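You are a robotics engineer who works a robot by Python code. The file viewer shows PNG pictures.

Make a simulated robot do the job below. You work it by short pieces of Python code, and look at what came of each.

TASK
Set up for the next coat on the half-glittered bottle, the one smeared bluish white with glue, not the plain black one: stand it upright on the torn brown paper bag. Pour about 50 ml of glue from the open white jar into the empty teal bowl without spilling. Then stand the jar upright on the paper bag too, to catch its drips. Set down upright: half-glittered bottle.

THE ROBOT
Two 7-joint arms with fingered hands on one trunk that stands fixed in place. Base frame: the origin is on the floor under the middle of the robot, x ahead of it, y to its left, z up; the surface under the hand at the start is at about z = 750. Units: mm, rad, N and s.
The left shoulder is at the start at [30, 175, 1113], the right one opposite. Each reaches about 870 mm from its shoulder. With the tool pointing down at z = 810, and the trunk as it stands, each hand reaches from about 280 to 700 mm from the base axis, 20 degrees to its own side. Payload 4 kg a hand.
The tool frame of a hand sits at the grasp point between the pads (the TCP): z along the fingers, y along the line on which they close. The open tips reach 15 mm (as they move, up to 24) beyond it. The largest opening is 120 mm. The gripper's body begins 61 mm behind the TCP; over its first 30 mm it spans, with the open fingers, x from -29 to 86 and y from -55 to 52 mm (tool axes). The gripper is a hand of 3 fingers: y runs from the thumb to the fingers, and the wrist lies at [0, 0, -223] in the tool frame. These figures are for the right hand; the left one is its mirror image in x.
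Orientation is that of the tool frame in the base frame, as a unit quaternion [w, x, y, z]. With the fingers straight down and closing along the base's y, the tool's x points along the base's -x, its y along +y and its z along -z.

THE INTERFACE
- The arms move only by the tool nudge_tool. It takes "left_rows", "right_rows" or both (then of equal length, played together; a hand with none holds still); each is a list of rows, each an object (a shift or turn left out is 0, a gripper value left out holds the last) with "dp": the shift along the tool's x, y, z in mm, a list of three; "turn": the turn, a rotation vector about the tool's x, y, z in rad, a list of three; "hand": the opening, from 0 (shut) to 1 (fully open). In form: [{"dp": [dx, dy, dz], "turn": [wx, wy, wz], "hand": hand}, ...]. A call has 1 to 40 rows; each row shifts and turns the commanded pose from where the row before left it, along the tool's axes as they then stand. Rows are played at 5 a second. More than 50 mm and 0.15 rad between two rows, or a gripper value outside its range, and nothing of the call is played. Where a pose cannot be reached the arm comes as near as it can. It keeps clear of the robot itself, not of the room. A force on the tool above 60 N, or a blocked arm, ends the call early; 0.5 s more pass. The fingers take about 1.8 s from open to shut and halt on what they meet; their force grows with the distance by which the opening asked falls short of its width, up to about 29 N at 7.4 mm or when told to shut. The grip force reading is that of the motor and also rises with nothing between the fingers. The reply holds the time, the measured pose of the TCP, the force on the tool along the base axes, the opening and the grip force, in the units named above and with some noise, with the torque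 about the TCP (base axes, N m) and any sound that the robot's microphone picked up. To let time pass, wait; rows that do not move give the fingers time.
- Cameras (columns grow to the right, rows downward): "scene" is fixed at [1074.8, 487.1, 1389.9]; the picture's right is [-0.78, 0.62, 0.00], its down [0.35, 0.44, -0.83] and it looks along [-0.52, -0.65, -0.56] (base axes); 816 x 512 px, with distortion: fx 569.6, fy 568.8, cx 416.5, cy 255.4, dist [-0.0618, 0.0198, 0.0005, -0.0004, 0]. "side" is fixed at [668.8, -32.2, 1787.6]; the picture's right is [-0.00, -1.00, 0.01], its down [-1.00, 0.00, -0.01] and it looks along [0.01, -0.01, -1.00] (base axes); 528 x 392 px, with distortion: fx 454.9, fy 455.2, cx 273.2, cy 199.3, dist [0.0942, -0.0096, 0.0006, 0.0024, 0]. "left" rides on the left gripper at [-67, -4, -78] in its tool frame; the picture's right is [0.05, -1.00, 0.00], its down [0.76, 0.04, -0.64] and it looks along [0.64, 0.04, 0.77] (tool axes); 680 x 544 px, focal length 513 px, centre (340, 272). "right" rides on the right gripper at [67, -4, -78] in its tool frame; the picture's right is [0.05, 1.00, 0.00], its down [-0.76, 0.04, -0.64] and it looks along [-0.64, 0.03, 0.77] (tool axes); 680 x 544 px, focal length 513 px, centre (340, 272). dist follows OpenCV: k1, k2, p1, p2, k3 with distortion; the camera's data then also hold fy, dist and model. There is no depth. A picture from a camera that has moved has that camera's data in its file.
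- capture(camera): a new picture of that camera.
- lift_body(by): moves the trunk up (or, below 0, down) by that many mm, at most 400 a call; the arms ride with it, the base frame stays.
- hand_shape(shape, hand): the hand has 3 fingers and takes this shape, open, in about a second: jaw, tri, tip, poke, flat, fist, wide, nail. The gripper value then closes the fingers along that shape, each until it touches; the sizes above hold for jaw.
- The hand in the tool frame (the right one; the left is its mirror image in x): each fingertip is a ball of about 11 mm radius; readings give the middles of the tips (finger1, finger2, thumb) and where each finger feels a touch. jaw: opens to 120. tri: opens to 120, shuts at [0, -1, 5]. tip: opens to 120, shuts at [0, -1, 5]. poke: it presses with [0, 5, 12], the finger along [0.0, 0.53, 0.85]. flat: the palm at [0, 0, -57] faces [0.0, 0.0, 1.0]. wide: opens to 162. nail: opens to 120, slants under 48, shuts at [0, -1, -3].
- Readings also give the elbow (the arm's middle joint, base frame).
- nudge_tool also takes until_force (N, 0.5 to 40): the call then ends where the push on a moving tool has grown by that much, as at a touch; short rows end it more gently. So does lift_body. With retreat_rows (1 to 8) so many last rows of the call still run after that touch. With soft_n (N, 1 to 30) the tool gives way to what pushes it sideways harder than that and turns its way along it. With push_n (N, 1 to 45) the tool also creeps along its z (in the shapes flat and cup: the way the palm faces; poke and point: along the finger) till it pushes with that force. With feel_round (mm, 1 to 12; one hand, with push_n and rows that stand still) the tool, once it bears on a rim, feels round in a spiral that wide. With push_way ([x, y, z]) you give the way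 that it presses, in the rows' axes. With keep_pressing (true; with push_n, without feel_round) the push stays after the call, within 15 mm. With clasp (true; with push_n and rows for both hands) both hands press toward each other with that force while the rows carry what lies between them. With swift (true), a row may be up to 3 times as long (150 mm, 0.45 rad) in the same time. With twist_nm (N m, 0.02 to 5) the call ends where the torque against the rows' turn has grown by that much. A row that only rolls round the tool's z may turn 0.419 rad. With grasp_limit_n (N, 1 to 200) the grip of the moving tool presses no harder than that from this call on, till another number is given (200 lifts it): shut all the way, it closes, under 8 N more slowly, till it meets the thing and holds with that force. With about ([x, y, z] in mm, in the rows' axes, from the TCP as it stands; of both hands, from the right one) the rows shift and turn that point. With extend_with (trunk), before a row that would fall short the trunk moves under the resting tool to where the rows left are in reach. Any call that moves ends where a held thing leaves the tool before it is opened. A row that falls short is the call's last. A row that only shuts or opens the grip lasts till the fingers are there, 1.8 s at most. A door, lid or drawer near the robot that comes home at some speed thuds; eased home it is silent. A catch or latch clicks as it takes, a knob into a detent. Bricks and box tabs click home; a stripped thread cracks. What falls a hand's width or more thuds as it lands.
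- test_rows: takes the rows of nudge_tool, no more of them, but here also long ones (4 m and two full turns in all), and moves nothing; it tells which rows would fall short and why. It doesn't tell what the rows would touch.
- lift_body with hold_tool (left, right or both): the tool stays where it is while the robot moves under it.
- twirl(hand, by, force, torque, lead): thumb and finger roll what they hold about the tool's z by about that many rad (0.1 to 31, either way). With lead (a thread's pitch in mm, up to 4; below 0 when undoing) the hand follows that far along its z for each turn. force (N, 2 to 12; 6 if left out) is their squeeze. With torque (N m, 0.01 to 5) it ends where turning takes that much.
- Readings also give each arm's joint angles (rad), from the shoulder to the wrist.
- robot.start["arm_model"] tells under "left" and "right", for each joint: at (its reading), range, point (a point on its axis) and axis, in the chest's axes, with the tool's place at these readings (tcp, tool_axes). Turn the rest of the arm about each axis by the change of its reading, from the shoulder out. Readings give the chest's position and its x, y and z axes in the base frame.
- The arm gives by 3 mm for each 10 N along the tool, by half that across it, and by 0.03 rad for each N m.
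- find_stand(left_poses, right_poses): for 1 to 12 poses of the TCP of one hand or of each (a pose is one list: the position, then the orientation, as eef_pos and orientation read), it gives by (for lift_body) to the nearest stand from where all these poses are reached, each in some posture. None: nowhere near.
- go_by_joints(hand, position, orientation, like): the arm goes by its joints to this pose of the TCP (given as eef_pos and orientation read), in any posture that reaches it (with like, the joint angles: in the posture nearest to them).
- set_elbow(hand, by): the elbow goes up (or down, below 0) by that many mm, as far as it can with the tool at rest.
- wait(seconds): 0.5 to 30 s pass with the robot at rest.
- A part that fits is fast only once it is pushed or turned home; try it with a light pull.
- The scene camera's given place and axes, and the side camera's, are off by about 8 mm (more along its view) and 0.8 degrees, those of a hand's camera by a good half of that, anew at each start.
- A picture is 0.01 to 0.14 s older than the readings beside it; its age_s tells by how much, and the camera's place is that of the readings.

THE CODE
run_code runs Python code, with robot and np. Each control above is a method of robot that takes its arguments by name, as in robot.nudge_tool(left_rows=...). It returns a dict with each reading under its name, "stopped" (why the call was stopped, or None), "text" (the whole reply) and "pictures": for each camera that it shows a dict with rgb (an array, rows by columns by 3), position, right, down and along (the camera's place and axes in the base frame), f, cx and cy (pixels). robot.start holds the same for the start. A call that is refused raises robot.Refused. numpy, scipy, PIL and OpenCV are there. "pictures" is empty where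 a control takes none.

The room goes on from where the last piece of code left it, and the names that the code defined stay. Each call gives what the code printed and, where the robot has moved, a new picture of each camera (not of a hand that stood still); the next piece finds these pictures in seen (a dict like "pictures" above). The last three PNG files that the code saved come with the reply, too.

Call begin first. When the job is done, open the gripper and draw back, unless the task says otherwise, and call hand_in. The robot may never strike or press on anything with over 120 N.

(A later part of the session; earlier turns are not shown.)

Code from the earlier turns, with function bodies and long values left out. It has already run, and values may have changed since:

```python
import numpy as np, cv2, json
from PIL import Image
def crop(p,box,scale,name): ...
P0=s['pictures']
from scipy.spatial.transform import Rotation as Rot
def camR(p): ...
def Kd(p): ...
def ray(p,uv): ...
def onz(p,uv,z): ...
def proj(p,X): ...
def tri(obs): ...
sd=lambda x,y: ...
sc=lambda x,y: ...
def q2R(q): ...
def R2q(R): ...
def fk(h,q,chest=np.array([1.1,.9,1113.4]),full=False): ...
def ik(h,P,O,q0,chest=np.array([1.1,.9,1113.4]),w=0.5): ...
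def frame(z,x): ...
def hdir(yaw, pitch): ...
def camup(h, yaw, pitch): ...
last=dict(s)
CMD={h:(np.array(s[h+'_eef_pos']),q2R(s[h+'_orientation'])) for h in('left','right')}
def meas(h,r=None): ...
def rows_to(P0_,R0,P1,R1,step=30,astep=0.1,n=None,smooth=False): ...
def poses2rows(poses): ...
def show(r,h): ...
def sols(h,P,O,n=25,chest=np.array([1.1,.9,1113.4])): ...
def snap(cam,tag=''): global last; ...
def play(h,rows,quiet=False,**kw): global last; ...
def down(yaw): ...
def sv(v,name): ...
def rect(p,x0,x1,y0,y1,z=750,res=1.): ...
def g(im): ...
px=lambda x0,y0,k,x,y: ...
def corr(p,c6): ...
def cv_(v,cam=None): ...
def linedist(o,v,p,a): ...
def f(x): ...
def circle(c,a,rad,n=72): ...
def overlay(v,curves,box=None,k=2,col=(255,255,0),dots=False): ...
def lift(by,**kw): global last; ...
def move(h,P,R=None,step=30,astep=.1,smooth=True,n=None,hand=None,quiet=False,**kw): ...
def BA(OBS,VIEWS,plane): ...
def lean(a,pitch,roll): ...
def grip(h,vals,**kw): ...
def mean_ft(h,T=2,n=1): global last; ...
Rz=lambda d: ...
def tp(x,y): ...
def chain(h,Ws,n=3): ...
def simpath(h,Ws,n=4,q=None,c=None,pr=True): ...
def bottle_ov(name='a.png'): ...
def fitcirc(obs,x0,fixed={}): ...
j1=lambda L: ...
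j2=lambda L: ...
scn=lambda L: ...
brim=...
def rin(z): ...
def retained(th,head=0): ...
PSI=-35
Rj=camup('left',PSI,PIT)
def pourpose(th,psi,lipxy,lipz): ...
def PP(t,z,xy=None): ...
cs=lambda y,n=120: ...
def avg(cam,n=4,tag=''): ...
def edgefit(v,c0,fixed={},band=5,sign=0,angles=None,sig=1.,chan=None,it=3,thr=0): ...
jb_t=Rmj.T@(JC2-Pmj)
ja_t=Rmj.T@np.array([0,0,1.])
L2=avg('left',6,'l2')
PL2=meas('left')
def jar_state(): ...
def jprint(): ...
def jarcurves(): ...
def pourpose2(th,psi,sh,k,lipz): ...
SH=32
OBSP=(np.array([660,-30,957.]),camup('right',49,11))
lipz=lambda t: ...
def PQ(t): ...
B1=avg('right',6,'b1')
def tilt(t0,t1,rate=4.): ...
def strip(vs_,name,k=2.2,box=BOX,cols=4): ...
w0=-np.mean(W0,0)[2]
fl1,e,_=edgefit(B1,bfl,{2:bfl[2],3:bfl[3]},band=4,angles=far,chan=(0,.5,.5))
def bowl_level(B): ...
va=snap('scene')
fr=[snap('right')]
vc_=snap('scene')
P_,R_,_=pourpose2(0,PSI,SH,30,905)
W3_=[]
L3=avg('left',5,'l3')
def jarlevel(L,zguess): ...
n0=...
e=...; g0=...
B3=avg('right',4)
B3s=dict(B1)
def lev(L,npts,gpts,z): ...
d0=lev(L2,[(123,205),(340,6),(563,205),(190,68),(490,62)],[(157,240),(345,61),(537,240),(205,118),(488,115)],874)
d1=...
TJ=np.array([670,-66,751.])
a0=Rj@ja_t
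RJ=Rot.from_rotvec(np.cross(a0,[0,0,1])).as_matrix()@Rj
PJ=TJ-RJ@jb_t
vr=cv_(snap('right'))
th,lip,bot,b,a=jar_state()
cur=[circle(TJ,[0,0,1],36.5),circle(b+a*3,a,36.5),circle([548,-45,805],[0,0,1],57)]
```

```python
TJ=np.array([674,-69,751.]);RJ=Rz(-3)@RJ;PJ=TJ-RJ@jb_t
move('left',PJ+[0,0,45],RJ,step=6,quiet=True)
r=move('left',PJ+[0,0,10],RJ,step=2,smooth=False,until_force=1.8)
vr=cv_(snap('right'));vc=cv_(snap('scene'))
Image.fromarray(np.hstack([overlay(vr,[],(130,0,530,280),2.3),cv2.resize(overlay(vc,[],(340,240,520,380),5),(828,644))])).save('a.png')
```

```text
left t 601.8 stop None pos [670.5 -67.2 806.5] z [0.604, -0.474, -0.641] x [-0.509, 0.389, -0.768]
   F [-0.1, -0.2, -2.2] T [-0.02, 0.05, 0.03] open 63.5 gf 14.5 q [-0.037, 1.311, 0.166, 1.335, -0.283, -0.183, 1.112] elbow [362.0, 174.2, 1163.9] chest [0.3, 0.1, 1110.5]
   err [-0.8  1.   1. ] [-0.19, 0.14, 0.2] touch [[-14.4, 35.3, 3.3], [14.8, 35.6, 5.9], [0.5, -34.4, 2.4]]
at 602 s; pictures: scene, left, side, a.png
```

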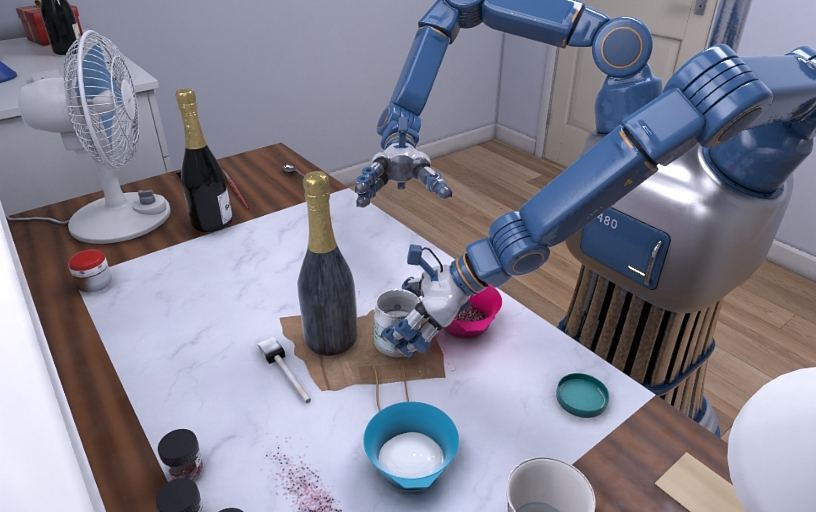

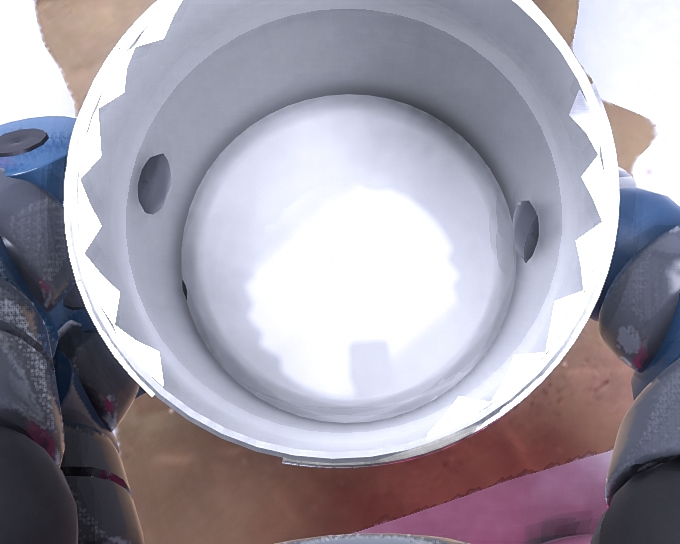

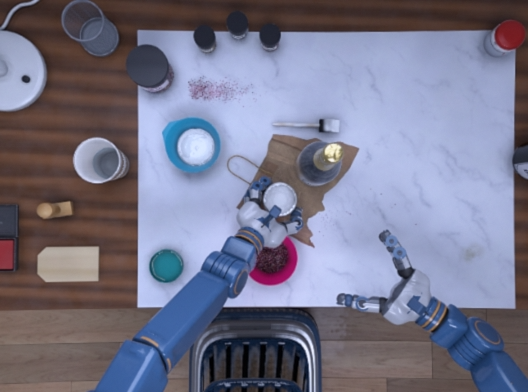

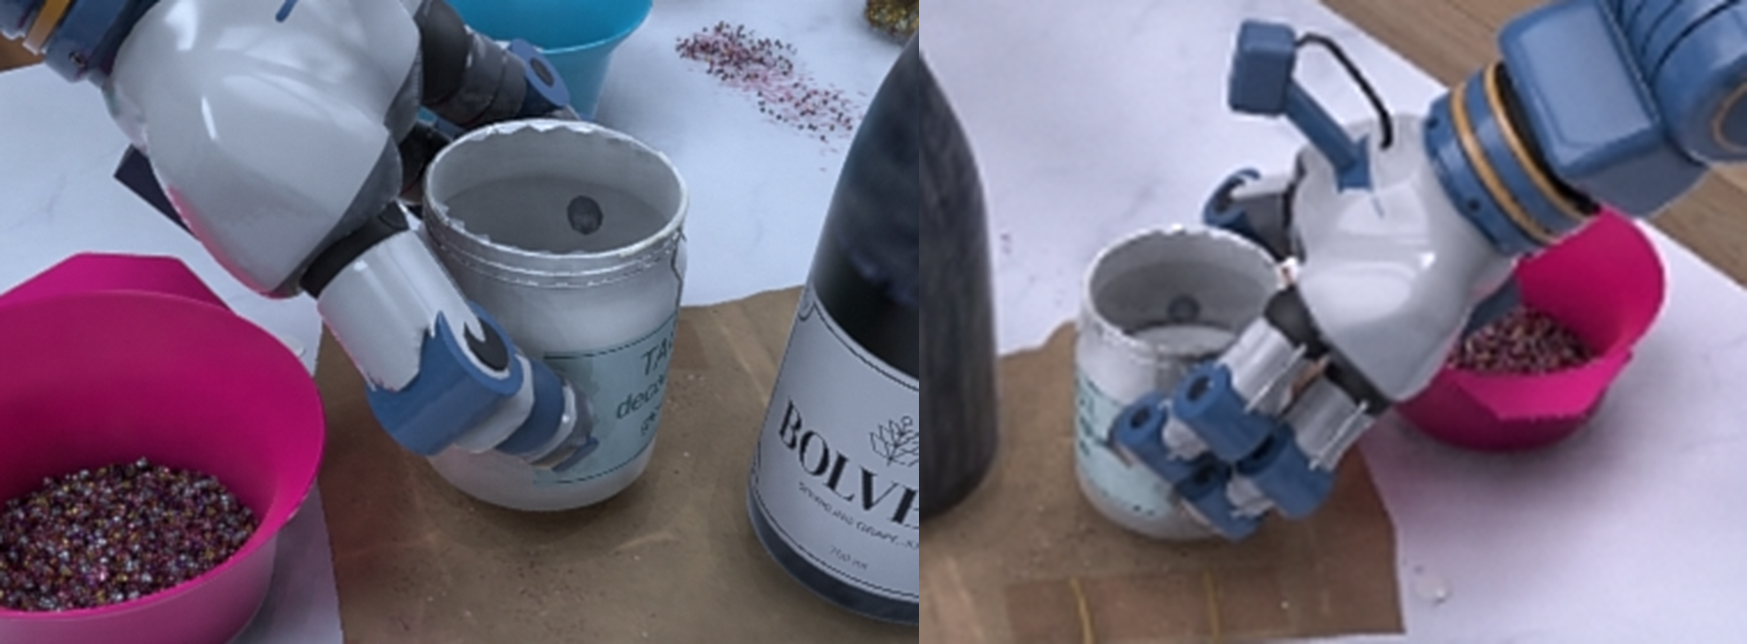

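```python
r=move('left',PJ+[0,0,-5],RJ,step=.8,smooth=False,until_force=2.5)
F,T=mean_ft('left',1.5);print(F.tolist(),T.tolist(),meas('left')[0]);jprint()
for i in range(2):
    if F[2]>-.6: break
    move('left',CMD['left'][0]+[0,0,-.8],RJ,step=.4,smooth=False,quiet=True)
    F,T=mean_ft('left',1.5);print(F.tolist(),meas('left')[0])
if F[2]>-.9 and jar_state()[3][2]<754:
    r=grip('left',[.5,.53,.56,.59,.62,.66,.70,.74,.77,.77])
    F,T=mean_ft('left',1);print(F.tolist(),last.get('left_touch'))
vr=cv_(snap('right'));vc=cv_(snap('scene'))
Image.fromarray(np.hstack([overlay(vr,[],(130,0,530,280),2.3),cv2.resize(overlay(vc,[],(340,240,520,380),5),(828,644))])).save('a.png')
```

```text
left t 606.4 stop stopped in row 18 (left hand): the force on the tool changed by as much as was asked; the commanded pose now lies on the row's line, as far along as the tool got pos [671.6 -67.1 796.4] z [0.606, -0.473, -0.64] x [-0.508, 0.389, -0.769]
   F [1.0, -0.1, -0.7] T [0.02, 0.04, -0.03] open 63.4 gf 14.7 q [-0.03, 1.34, 0.171, 1.312, -0.29, -0.185, 1.105] elbow [362.8, 172.6, 1157.0] chest [0.1, -0.0, 1110.5]
   err [0.3 1.1 0. ] [-0.13, 0.01, 0.26] touch [[-14.0, 35.4, 3.2], [14.0, 36.0, 6.7], [1.5, -34.4, 1.9]]
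[0.39, -0.11, 0.01] [0.04, -0.01, 0.01] [671.6 -67.1 796.5]
t 608.3 tilt 0.1 lip [689.4 -38.5 834.2] low edge [690.7 -36.  751.9] F [0.4, -0.6, 0.5] q [-0.03, 1.34, 0.171, 1.312, -0.29, -0.187, 1.105]
left t 611.4 stop None pos [670.3 -68.2 796.4] z [0.609, -0.47, -0.639] x [-0.509, 0.386, -0.769]
   F [1.0, 0.7, 0.0] T [-0.01, 0.01, 0.01] open 92.7 gf 0.2 q [-0.031, 1.342, 0.171, 1.311, -0.288, -0.188, 1.105] elbow [360.8, 170.9, 1153.7] chest [0.1, 0.1, 1110.6]
   tips [[-14.9, 55.8, 4.9], [14.8, 56.8, 5.0], [-0.3, -58.1, 2.4]] touch None
[0.13, -0.01, 0.01] None
at 612 s; pictures: scene, left, side, a.png
```

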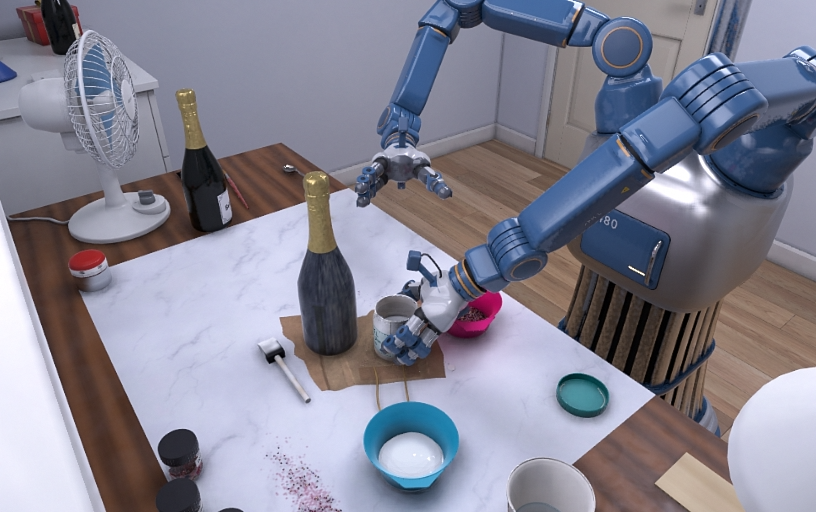

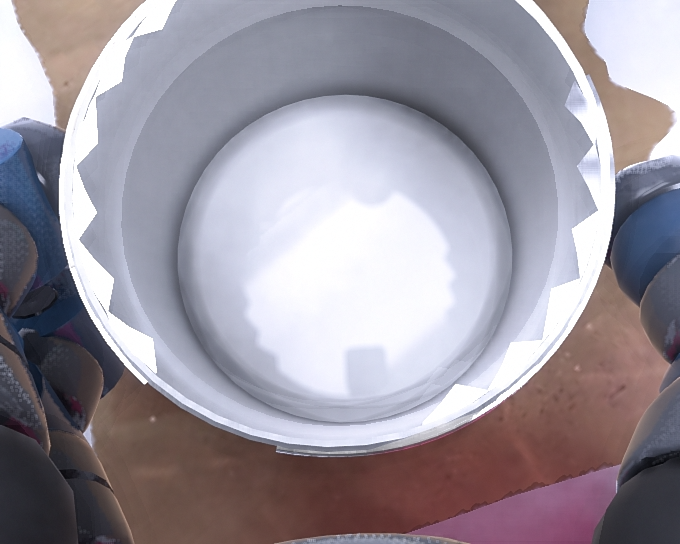

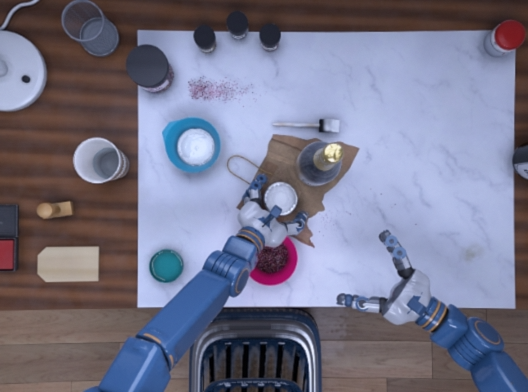

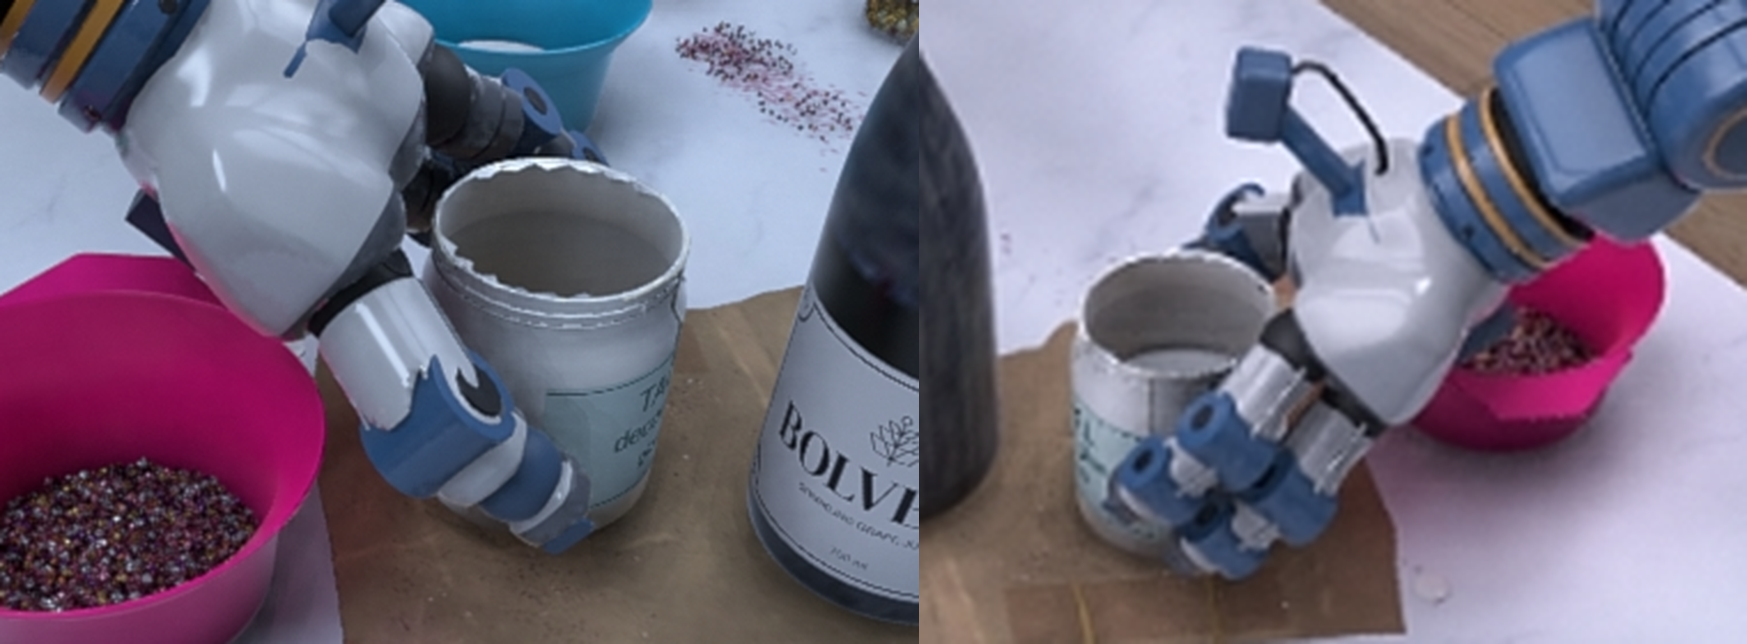

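```python
r=move('left',CMD['left'][0]-hdir(-38,0)*30+[0,0,80],RJ,step=4,smooth=False,until_force=2)
if not r['stopped']:
    move('left',[620,20,930],RJ,step=15,hand=1,quiet=True)
    move('left',[735,105,950],camup('left',-15,45),step=20,quiet=True)
    VF=avg('left',2,'final');sv(VF,'a.png')
    move('left',[520,210,1010],camup('left',-10,50),step=25)
    move('right',[600,-70,960],camup('right',48,15),step=20,quiet=True)
    move('right',*OBSP,step=20,quiet=True)
    robot.wait(seconds=.6)
    B4=avg('right',3,'final')
    rr,e,_=edgefit(B4,brim,{2:brim[2],3:brim[3]},band=5,chan=(1,0,0),sign=1,angles=np.r_[np.arange(100,170,4),np.arange(-60,20,4)]);print('rim',rr,e)
    rr1,e,_=edgefit(B1,brim,{2:brim[2],3:brim[3]},band=5,chan=(1,0,0),sign=1,angles=np.r_[np.arange(125,170,4),np.arange(-60,20,4)]);print('rim before',rr1,e)
    c_=fl1[:2]+rr[:2]-rr1[:2]
    lv,e,_=edgefit(B4,[c_[0],c_[1],762.8,41.4],{0:c_[0],1:c_[1]},band=4,sign=-1,angles=np.arange(-50,151,4),chan=(1,0,0))
    hh=lv[2]-fl1[2];print(lv,e,'depth',hh,'ml',np.pi*hh*(lv[3]**2+lv[3]*fl1[3]+fl1[3]**2)/3/1000)
    Image.fromarray(overlay(B4,[cs(lv,60)],(180,60,500,330),3.5,dots=True,col=(255,0,0))).save('b.png')
```

```text
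left t 617.3 stop None pos [647.4 -48.5 876.6] z [0.609, -0.47, -0.639] x [-0.509, 0.386, -0.769]
   F [-0.6, -0.2, -0.8] T [-0.02, 0.01, 0.0] open 92.7 gf 0.0 q [-0.061, 1.084, 0.148, 1.569, -0.22, -0.195, 1.107] elbow [341.3, 195.3, 1233.7] chest [-0.0, 0.1, 1110.6]
   err [-0.3  1.2  0.2] [-0.14, -0.04, 0.55] touch None
left t 625.8 stop None pos [ 518.8  210.7 1011.4] z [0.639, -0.107, -0.762] x [-0.75, 0.13, -0.648]
   F [0.3, -0.2, -0.9] T [0.0, -0.03, -0.02] open 119.0 gf 0.0 q [-0.209, 0.316, -0.346, 2.189, 0.003, -0.058, 1.187] elbow [163.9, 265.1, 1402.6] chest [0.1, -0.0, 1110.5]
   err [-1.2  0.7  1.4] [0.09, -0.41, 0.28] touch None
rim [789.5 117.5 805.4  58.6] 0.24961851818105874
rim before [789.3 117.9 805.4  58.6] 0.31192216498207176
[790.8 119.2 763.   41.5] 0.5416088654530924 depth 9.593693052977756 ml 50.658520183945576
at 631 s; pictures: scene, right, left, side, a.png, b.png
```

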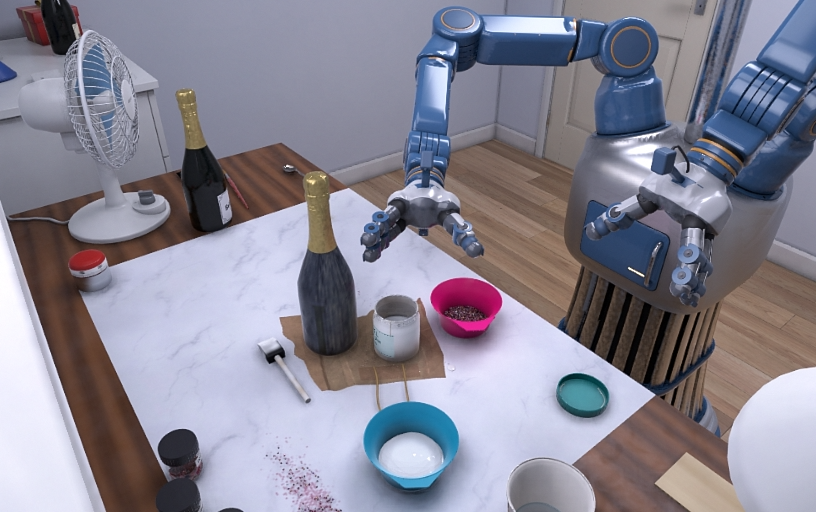

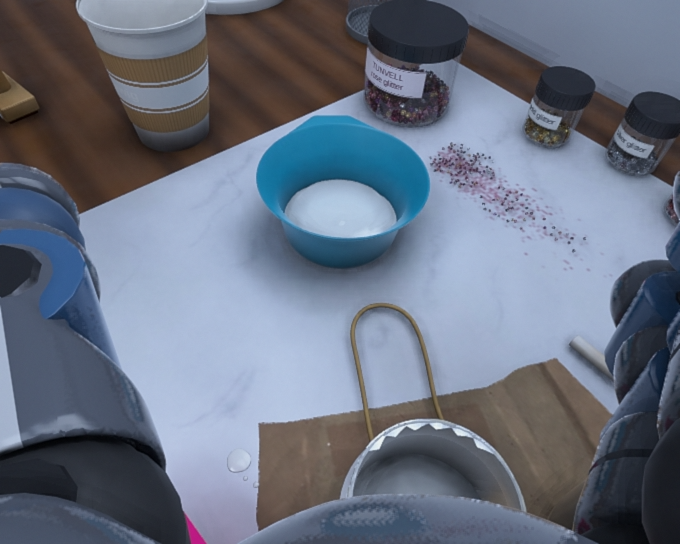

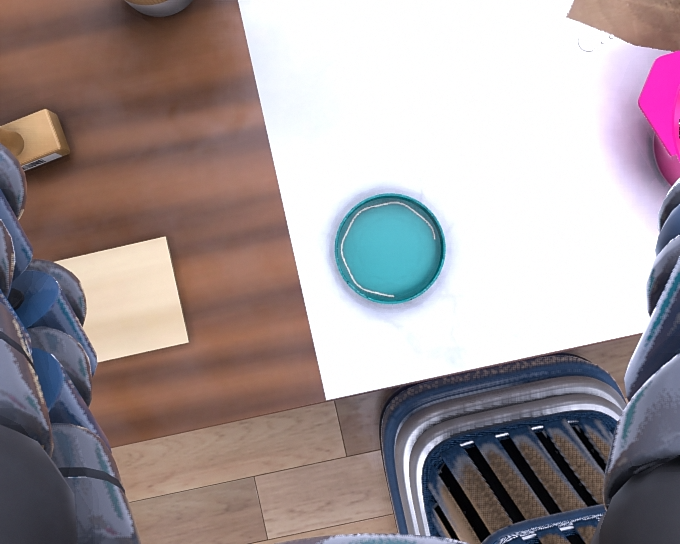

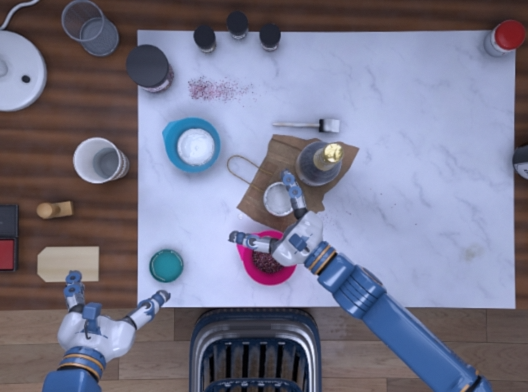

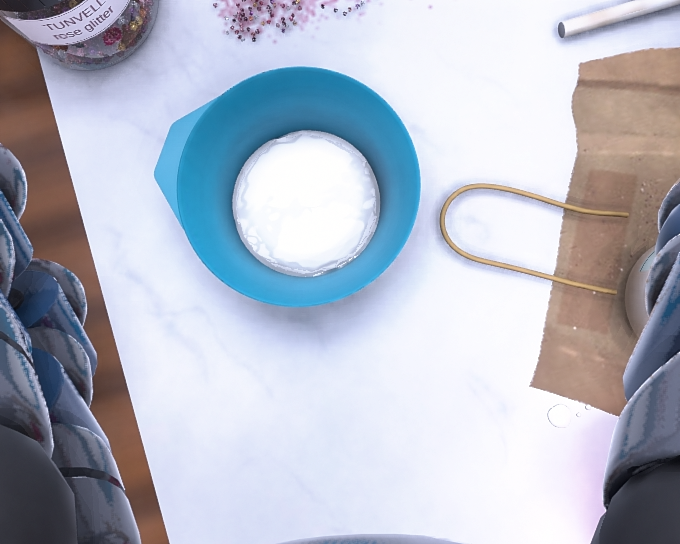

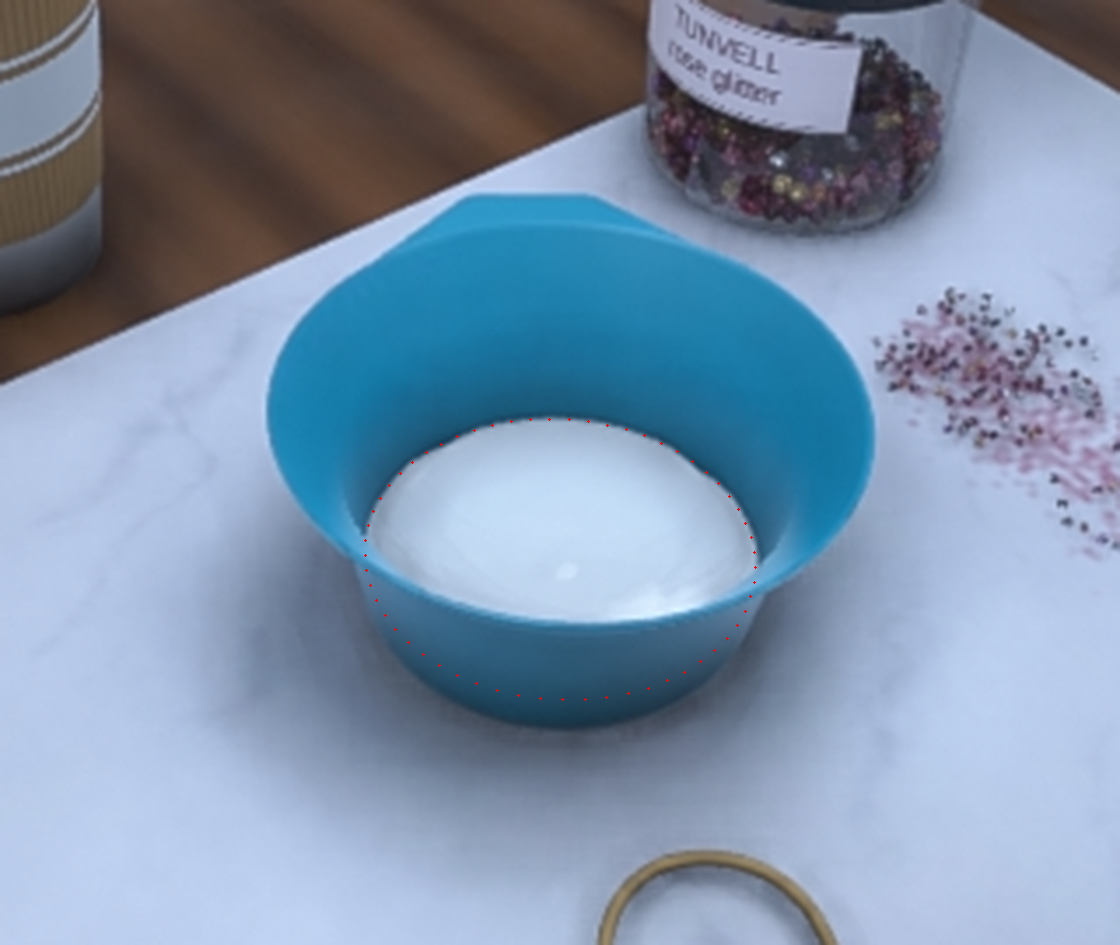

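```python
move('right',[585,-85,965],camup('right',50,15),step=20,quiet=True)
move('right',[545,-200,950],camup('right',45,12),step=20,quiet=True)
sv(snap('right'),'c.png')
move('right',[490,-320,1030],camup('right',35,35),step=25)
robot.wait(seconds=3)
vs=snap('side');vc=snap('scene')
Image.fromarray(np.hstack([overlay(P0['side'],[],(120,70,440,310),2.6),overlay(vs,[],(120,70,440,310),2.6)])).save('a.png')
Image.fromarray(np.hstack([overlay(P0['scene'],[],(180,150,640,512),1.8),overlay(vc,[],(180,150,640,512),1.8)])).save('b.png')
print(last['left_opening'],last['right_opening'])
```

```text
right t 637.7 stop None pos [ 486.1 -318.4 1026.5] z [0.669, 0.474, -0.573] x [0.471, 0.325, 0.82]
   F [-1.0, 0.6, 0.3] T [0.0, 0.01, 0.04] open 119.0 gf 0.1 q [1.126, 0.326, 0.592, 2.035, 0.977, 0.548, -0.569] elbow [105.8, -386.2, 1356.1] chest [-0.0, -1.1, 1108.5]
   err [-3.9  1.6 -3.5] [0.33, 0.15, 0.09] touch None
118.9 119.0
at 641 s; pictures: scene, right, side, c.png, a.png, b.png
```

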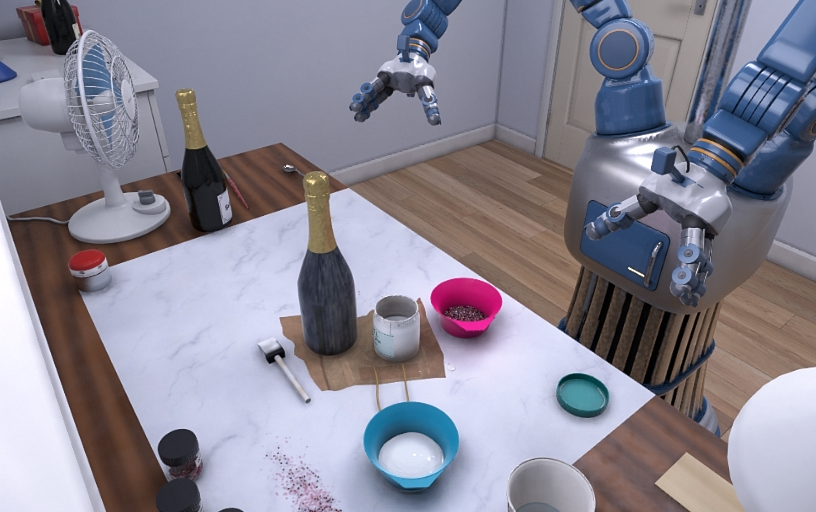

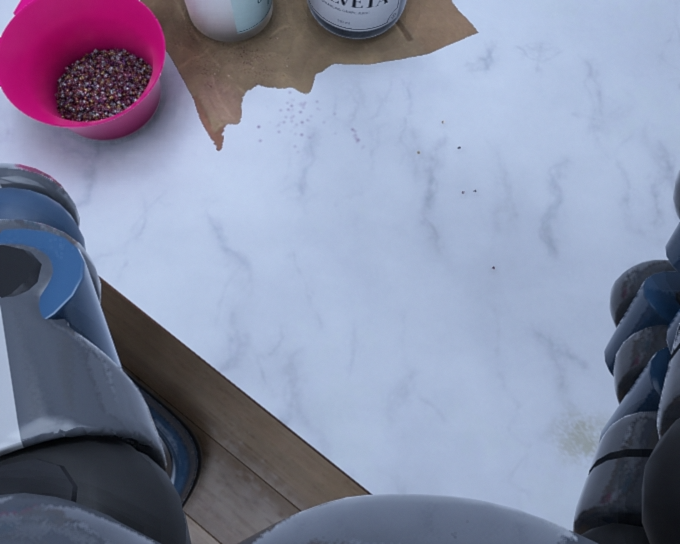

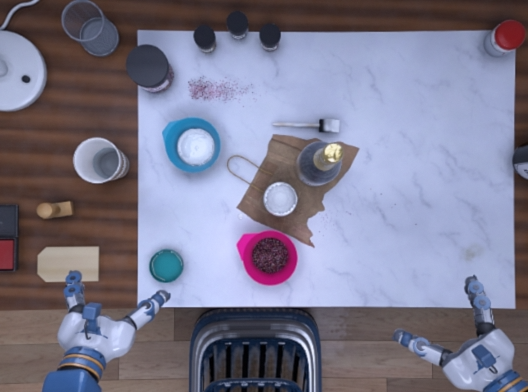

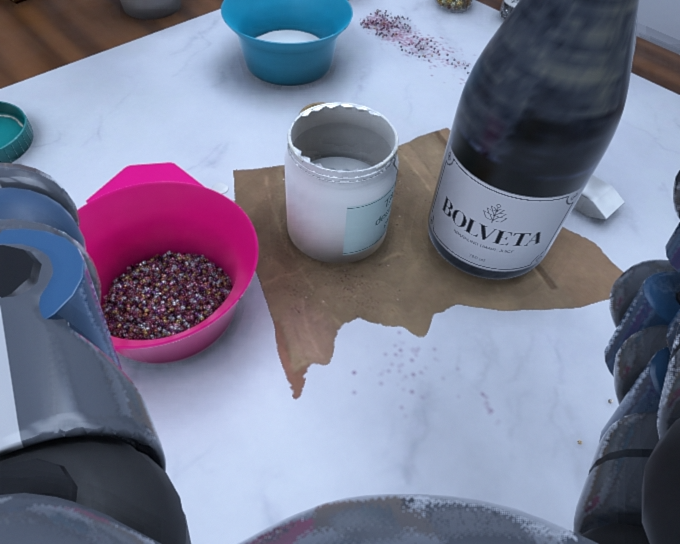

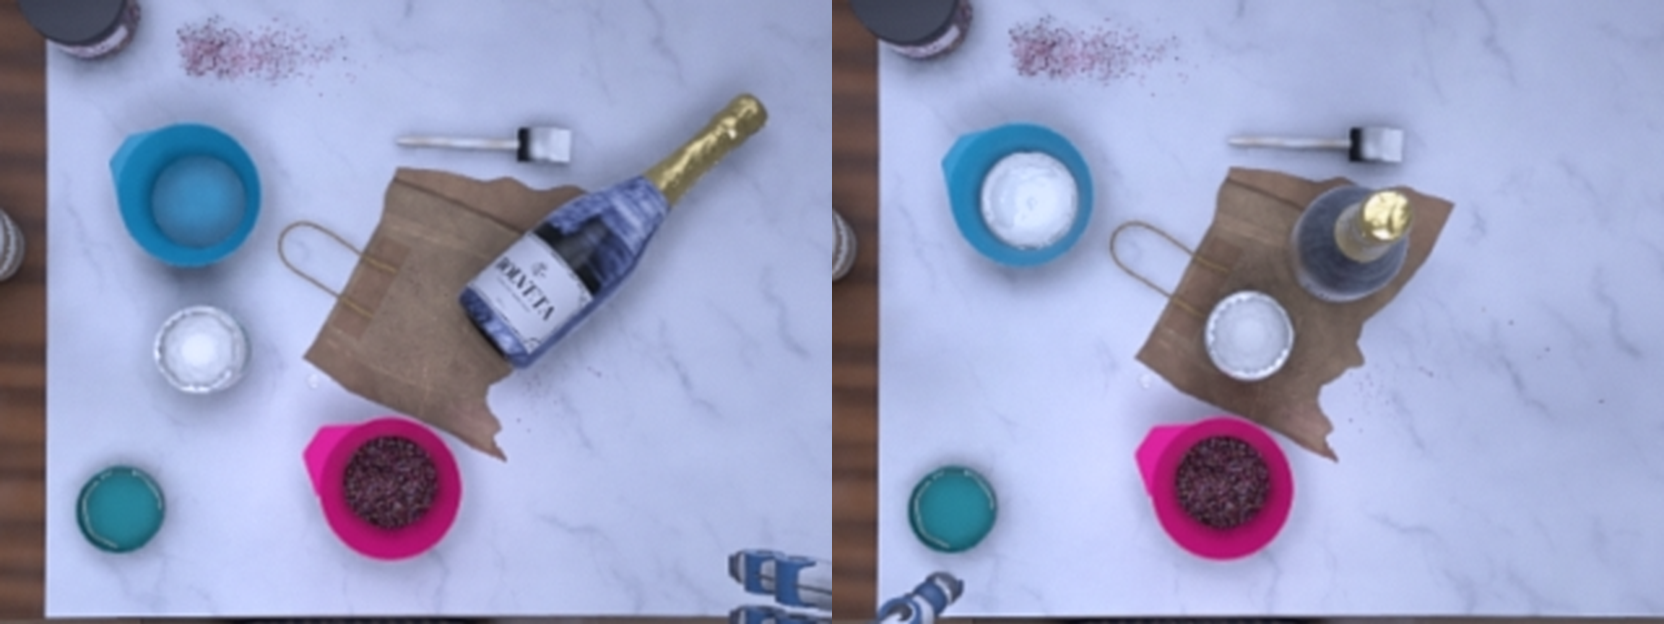

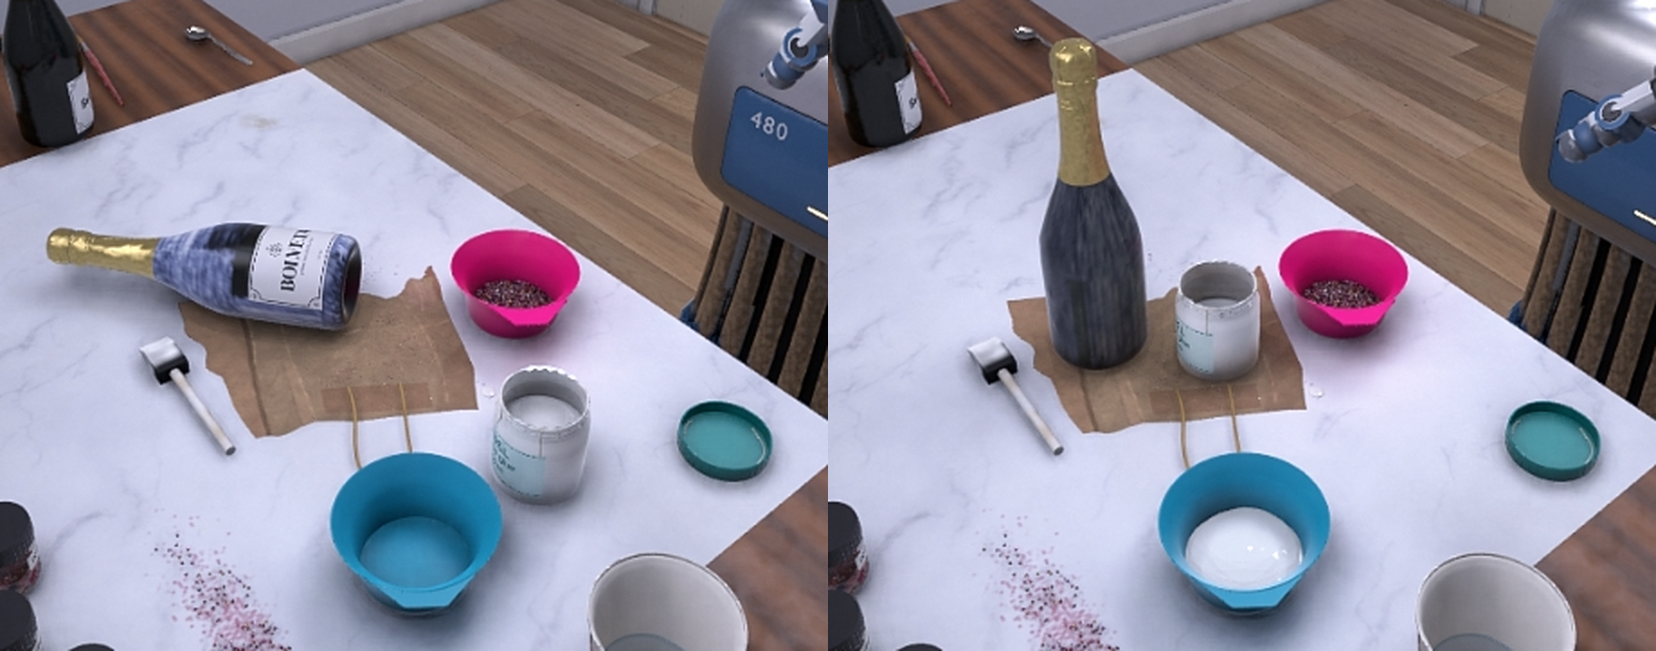

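Request:
hand_in()

```text
Handed in.
```

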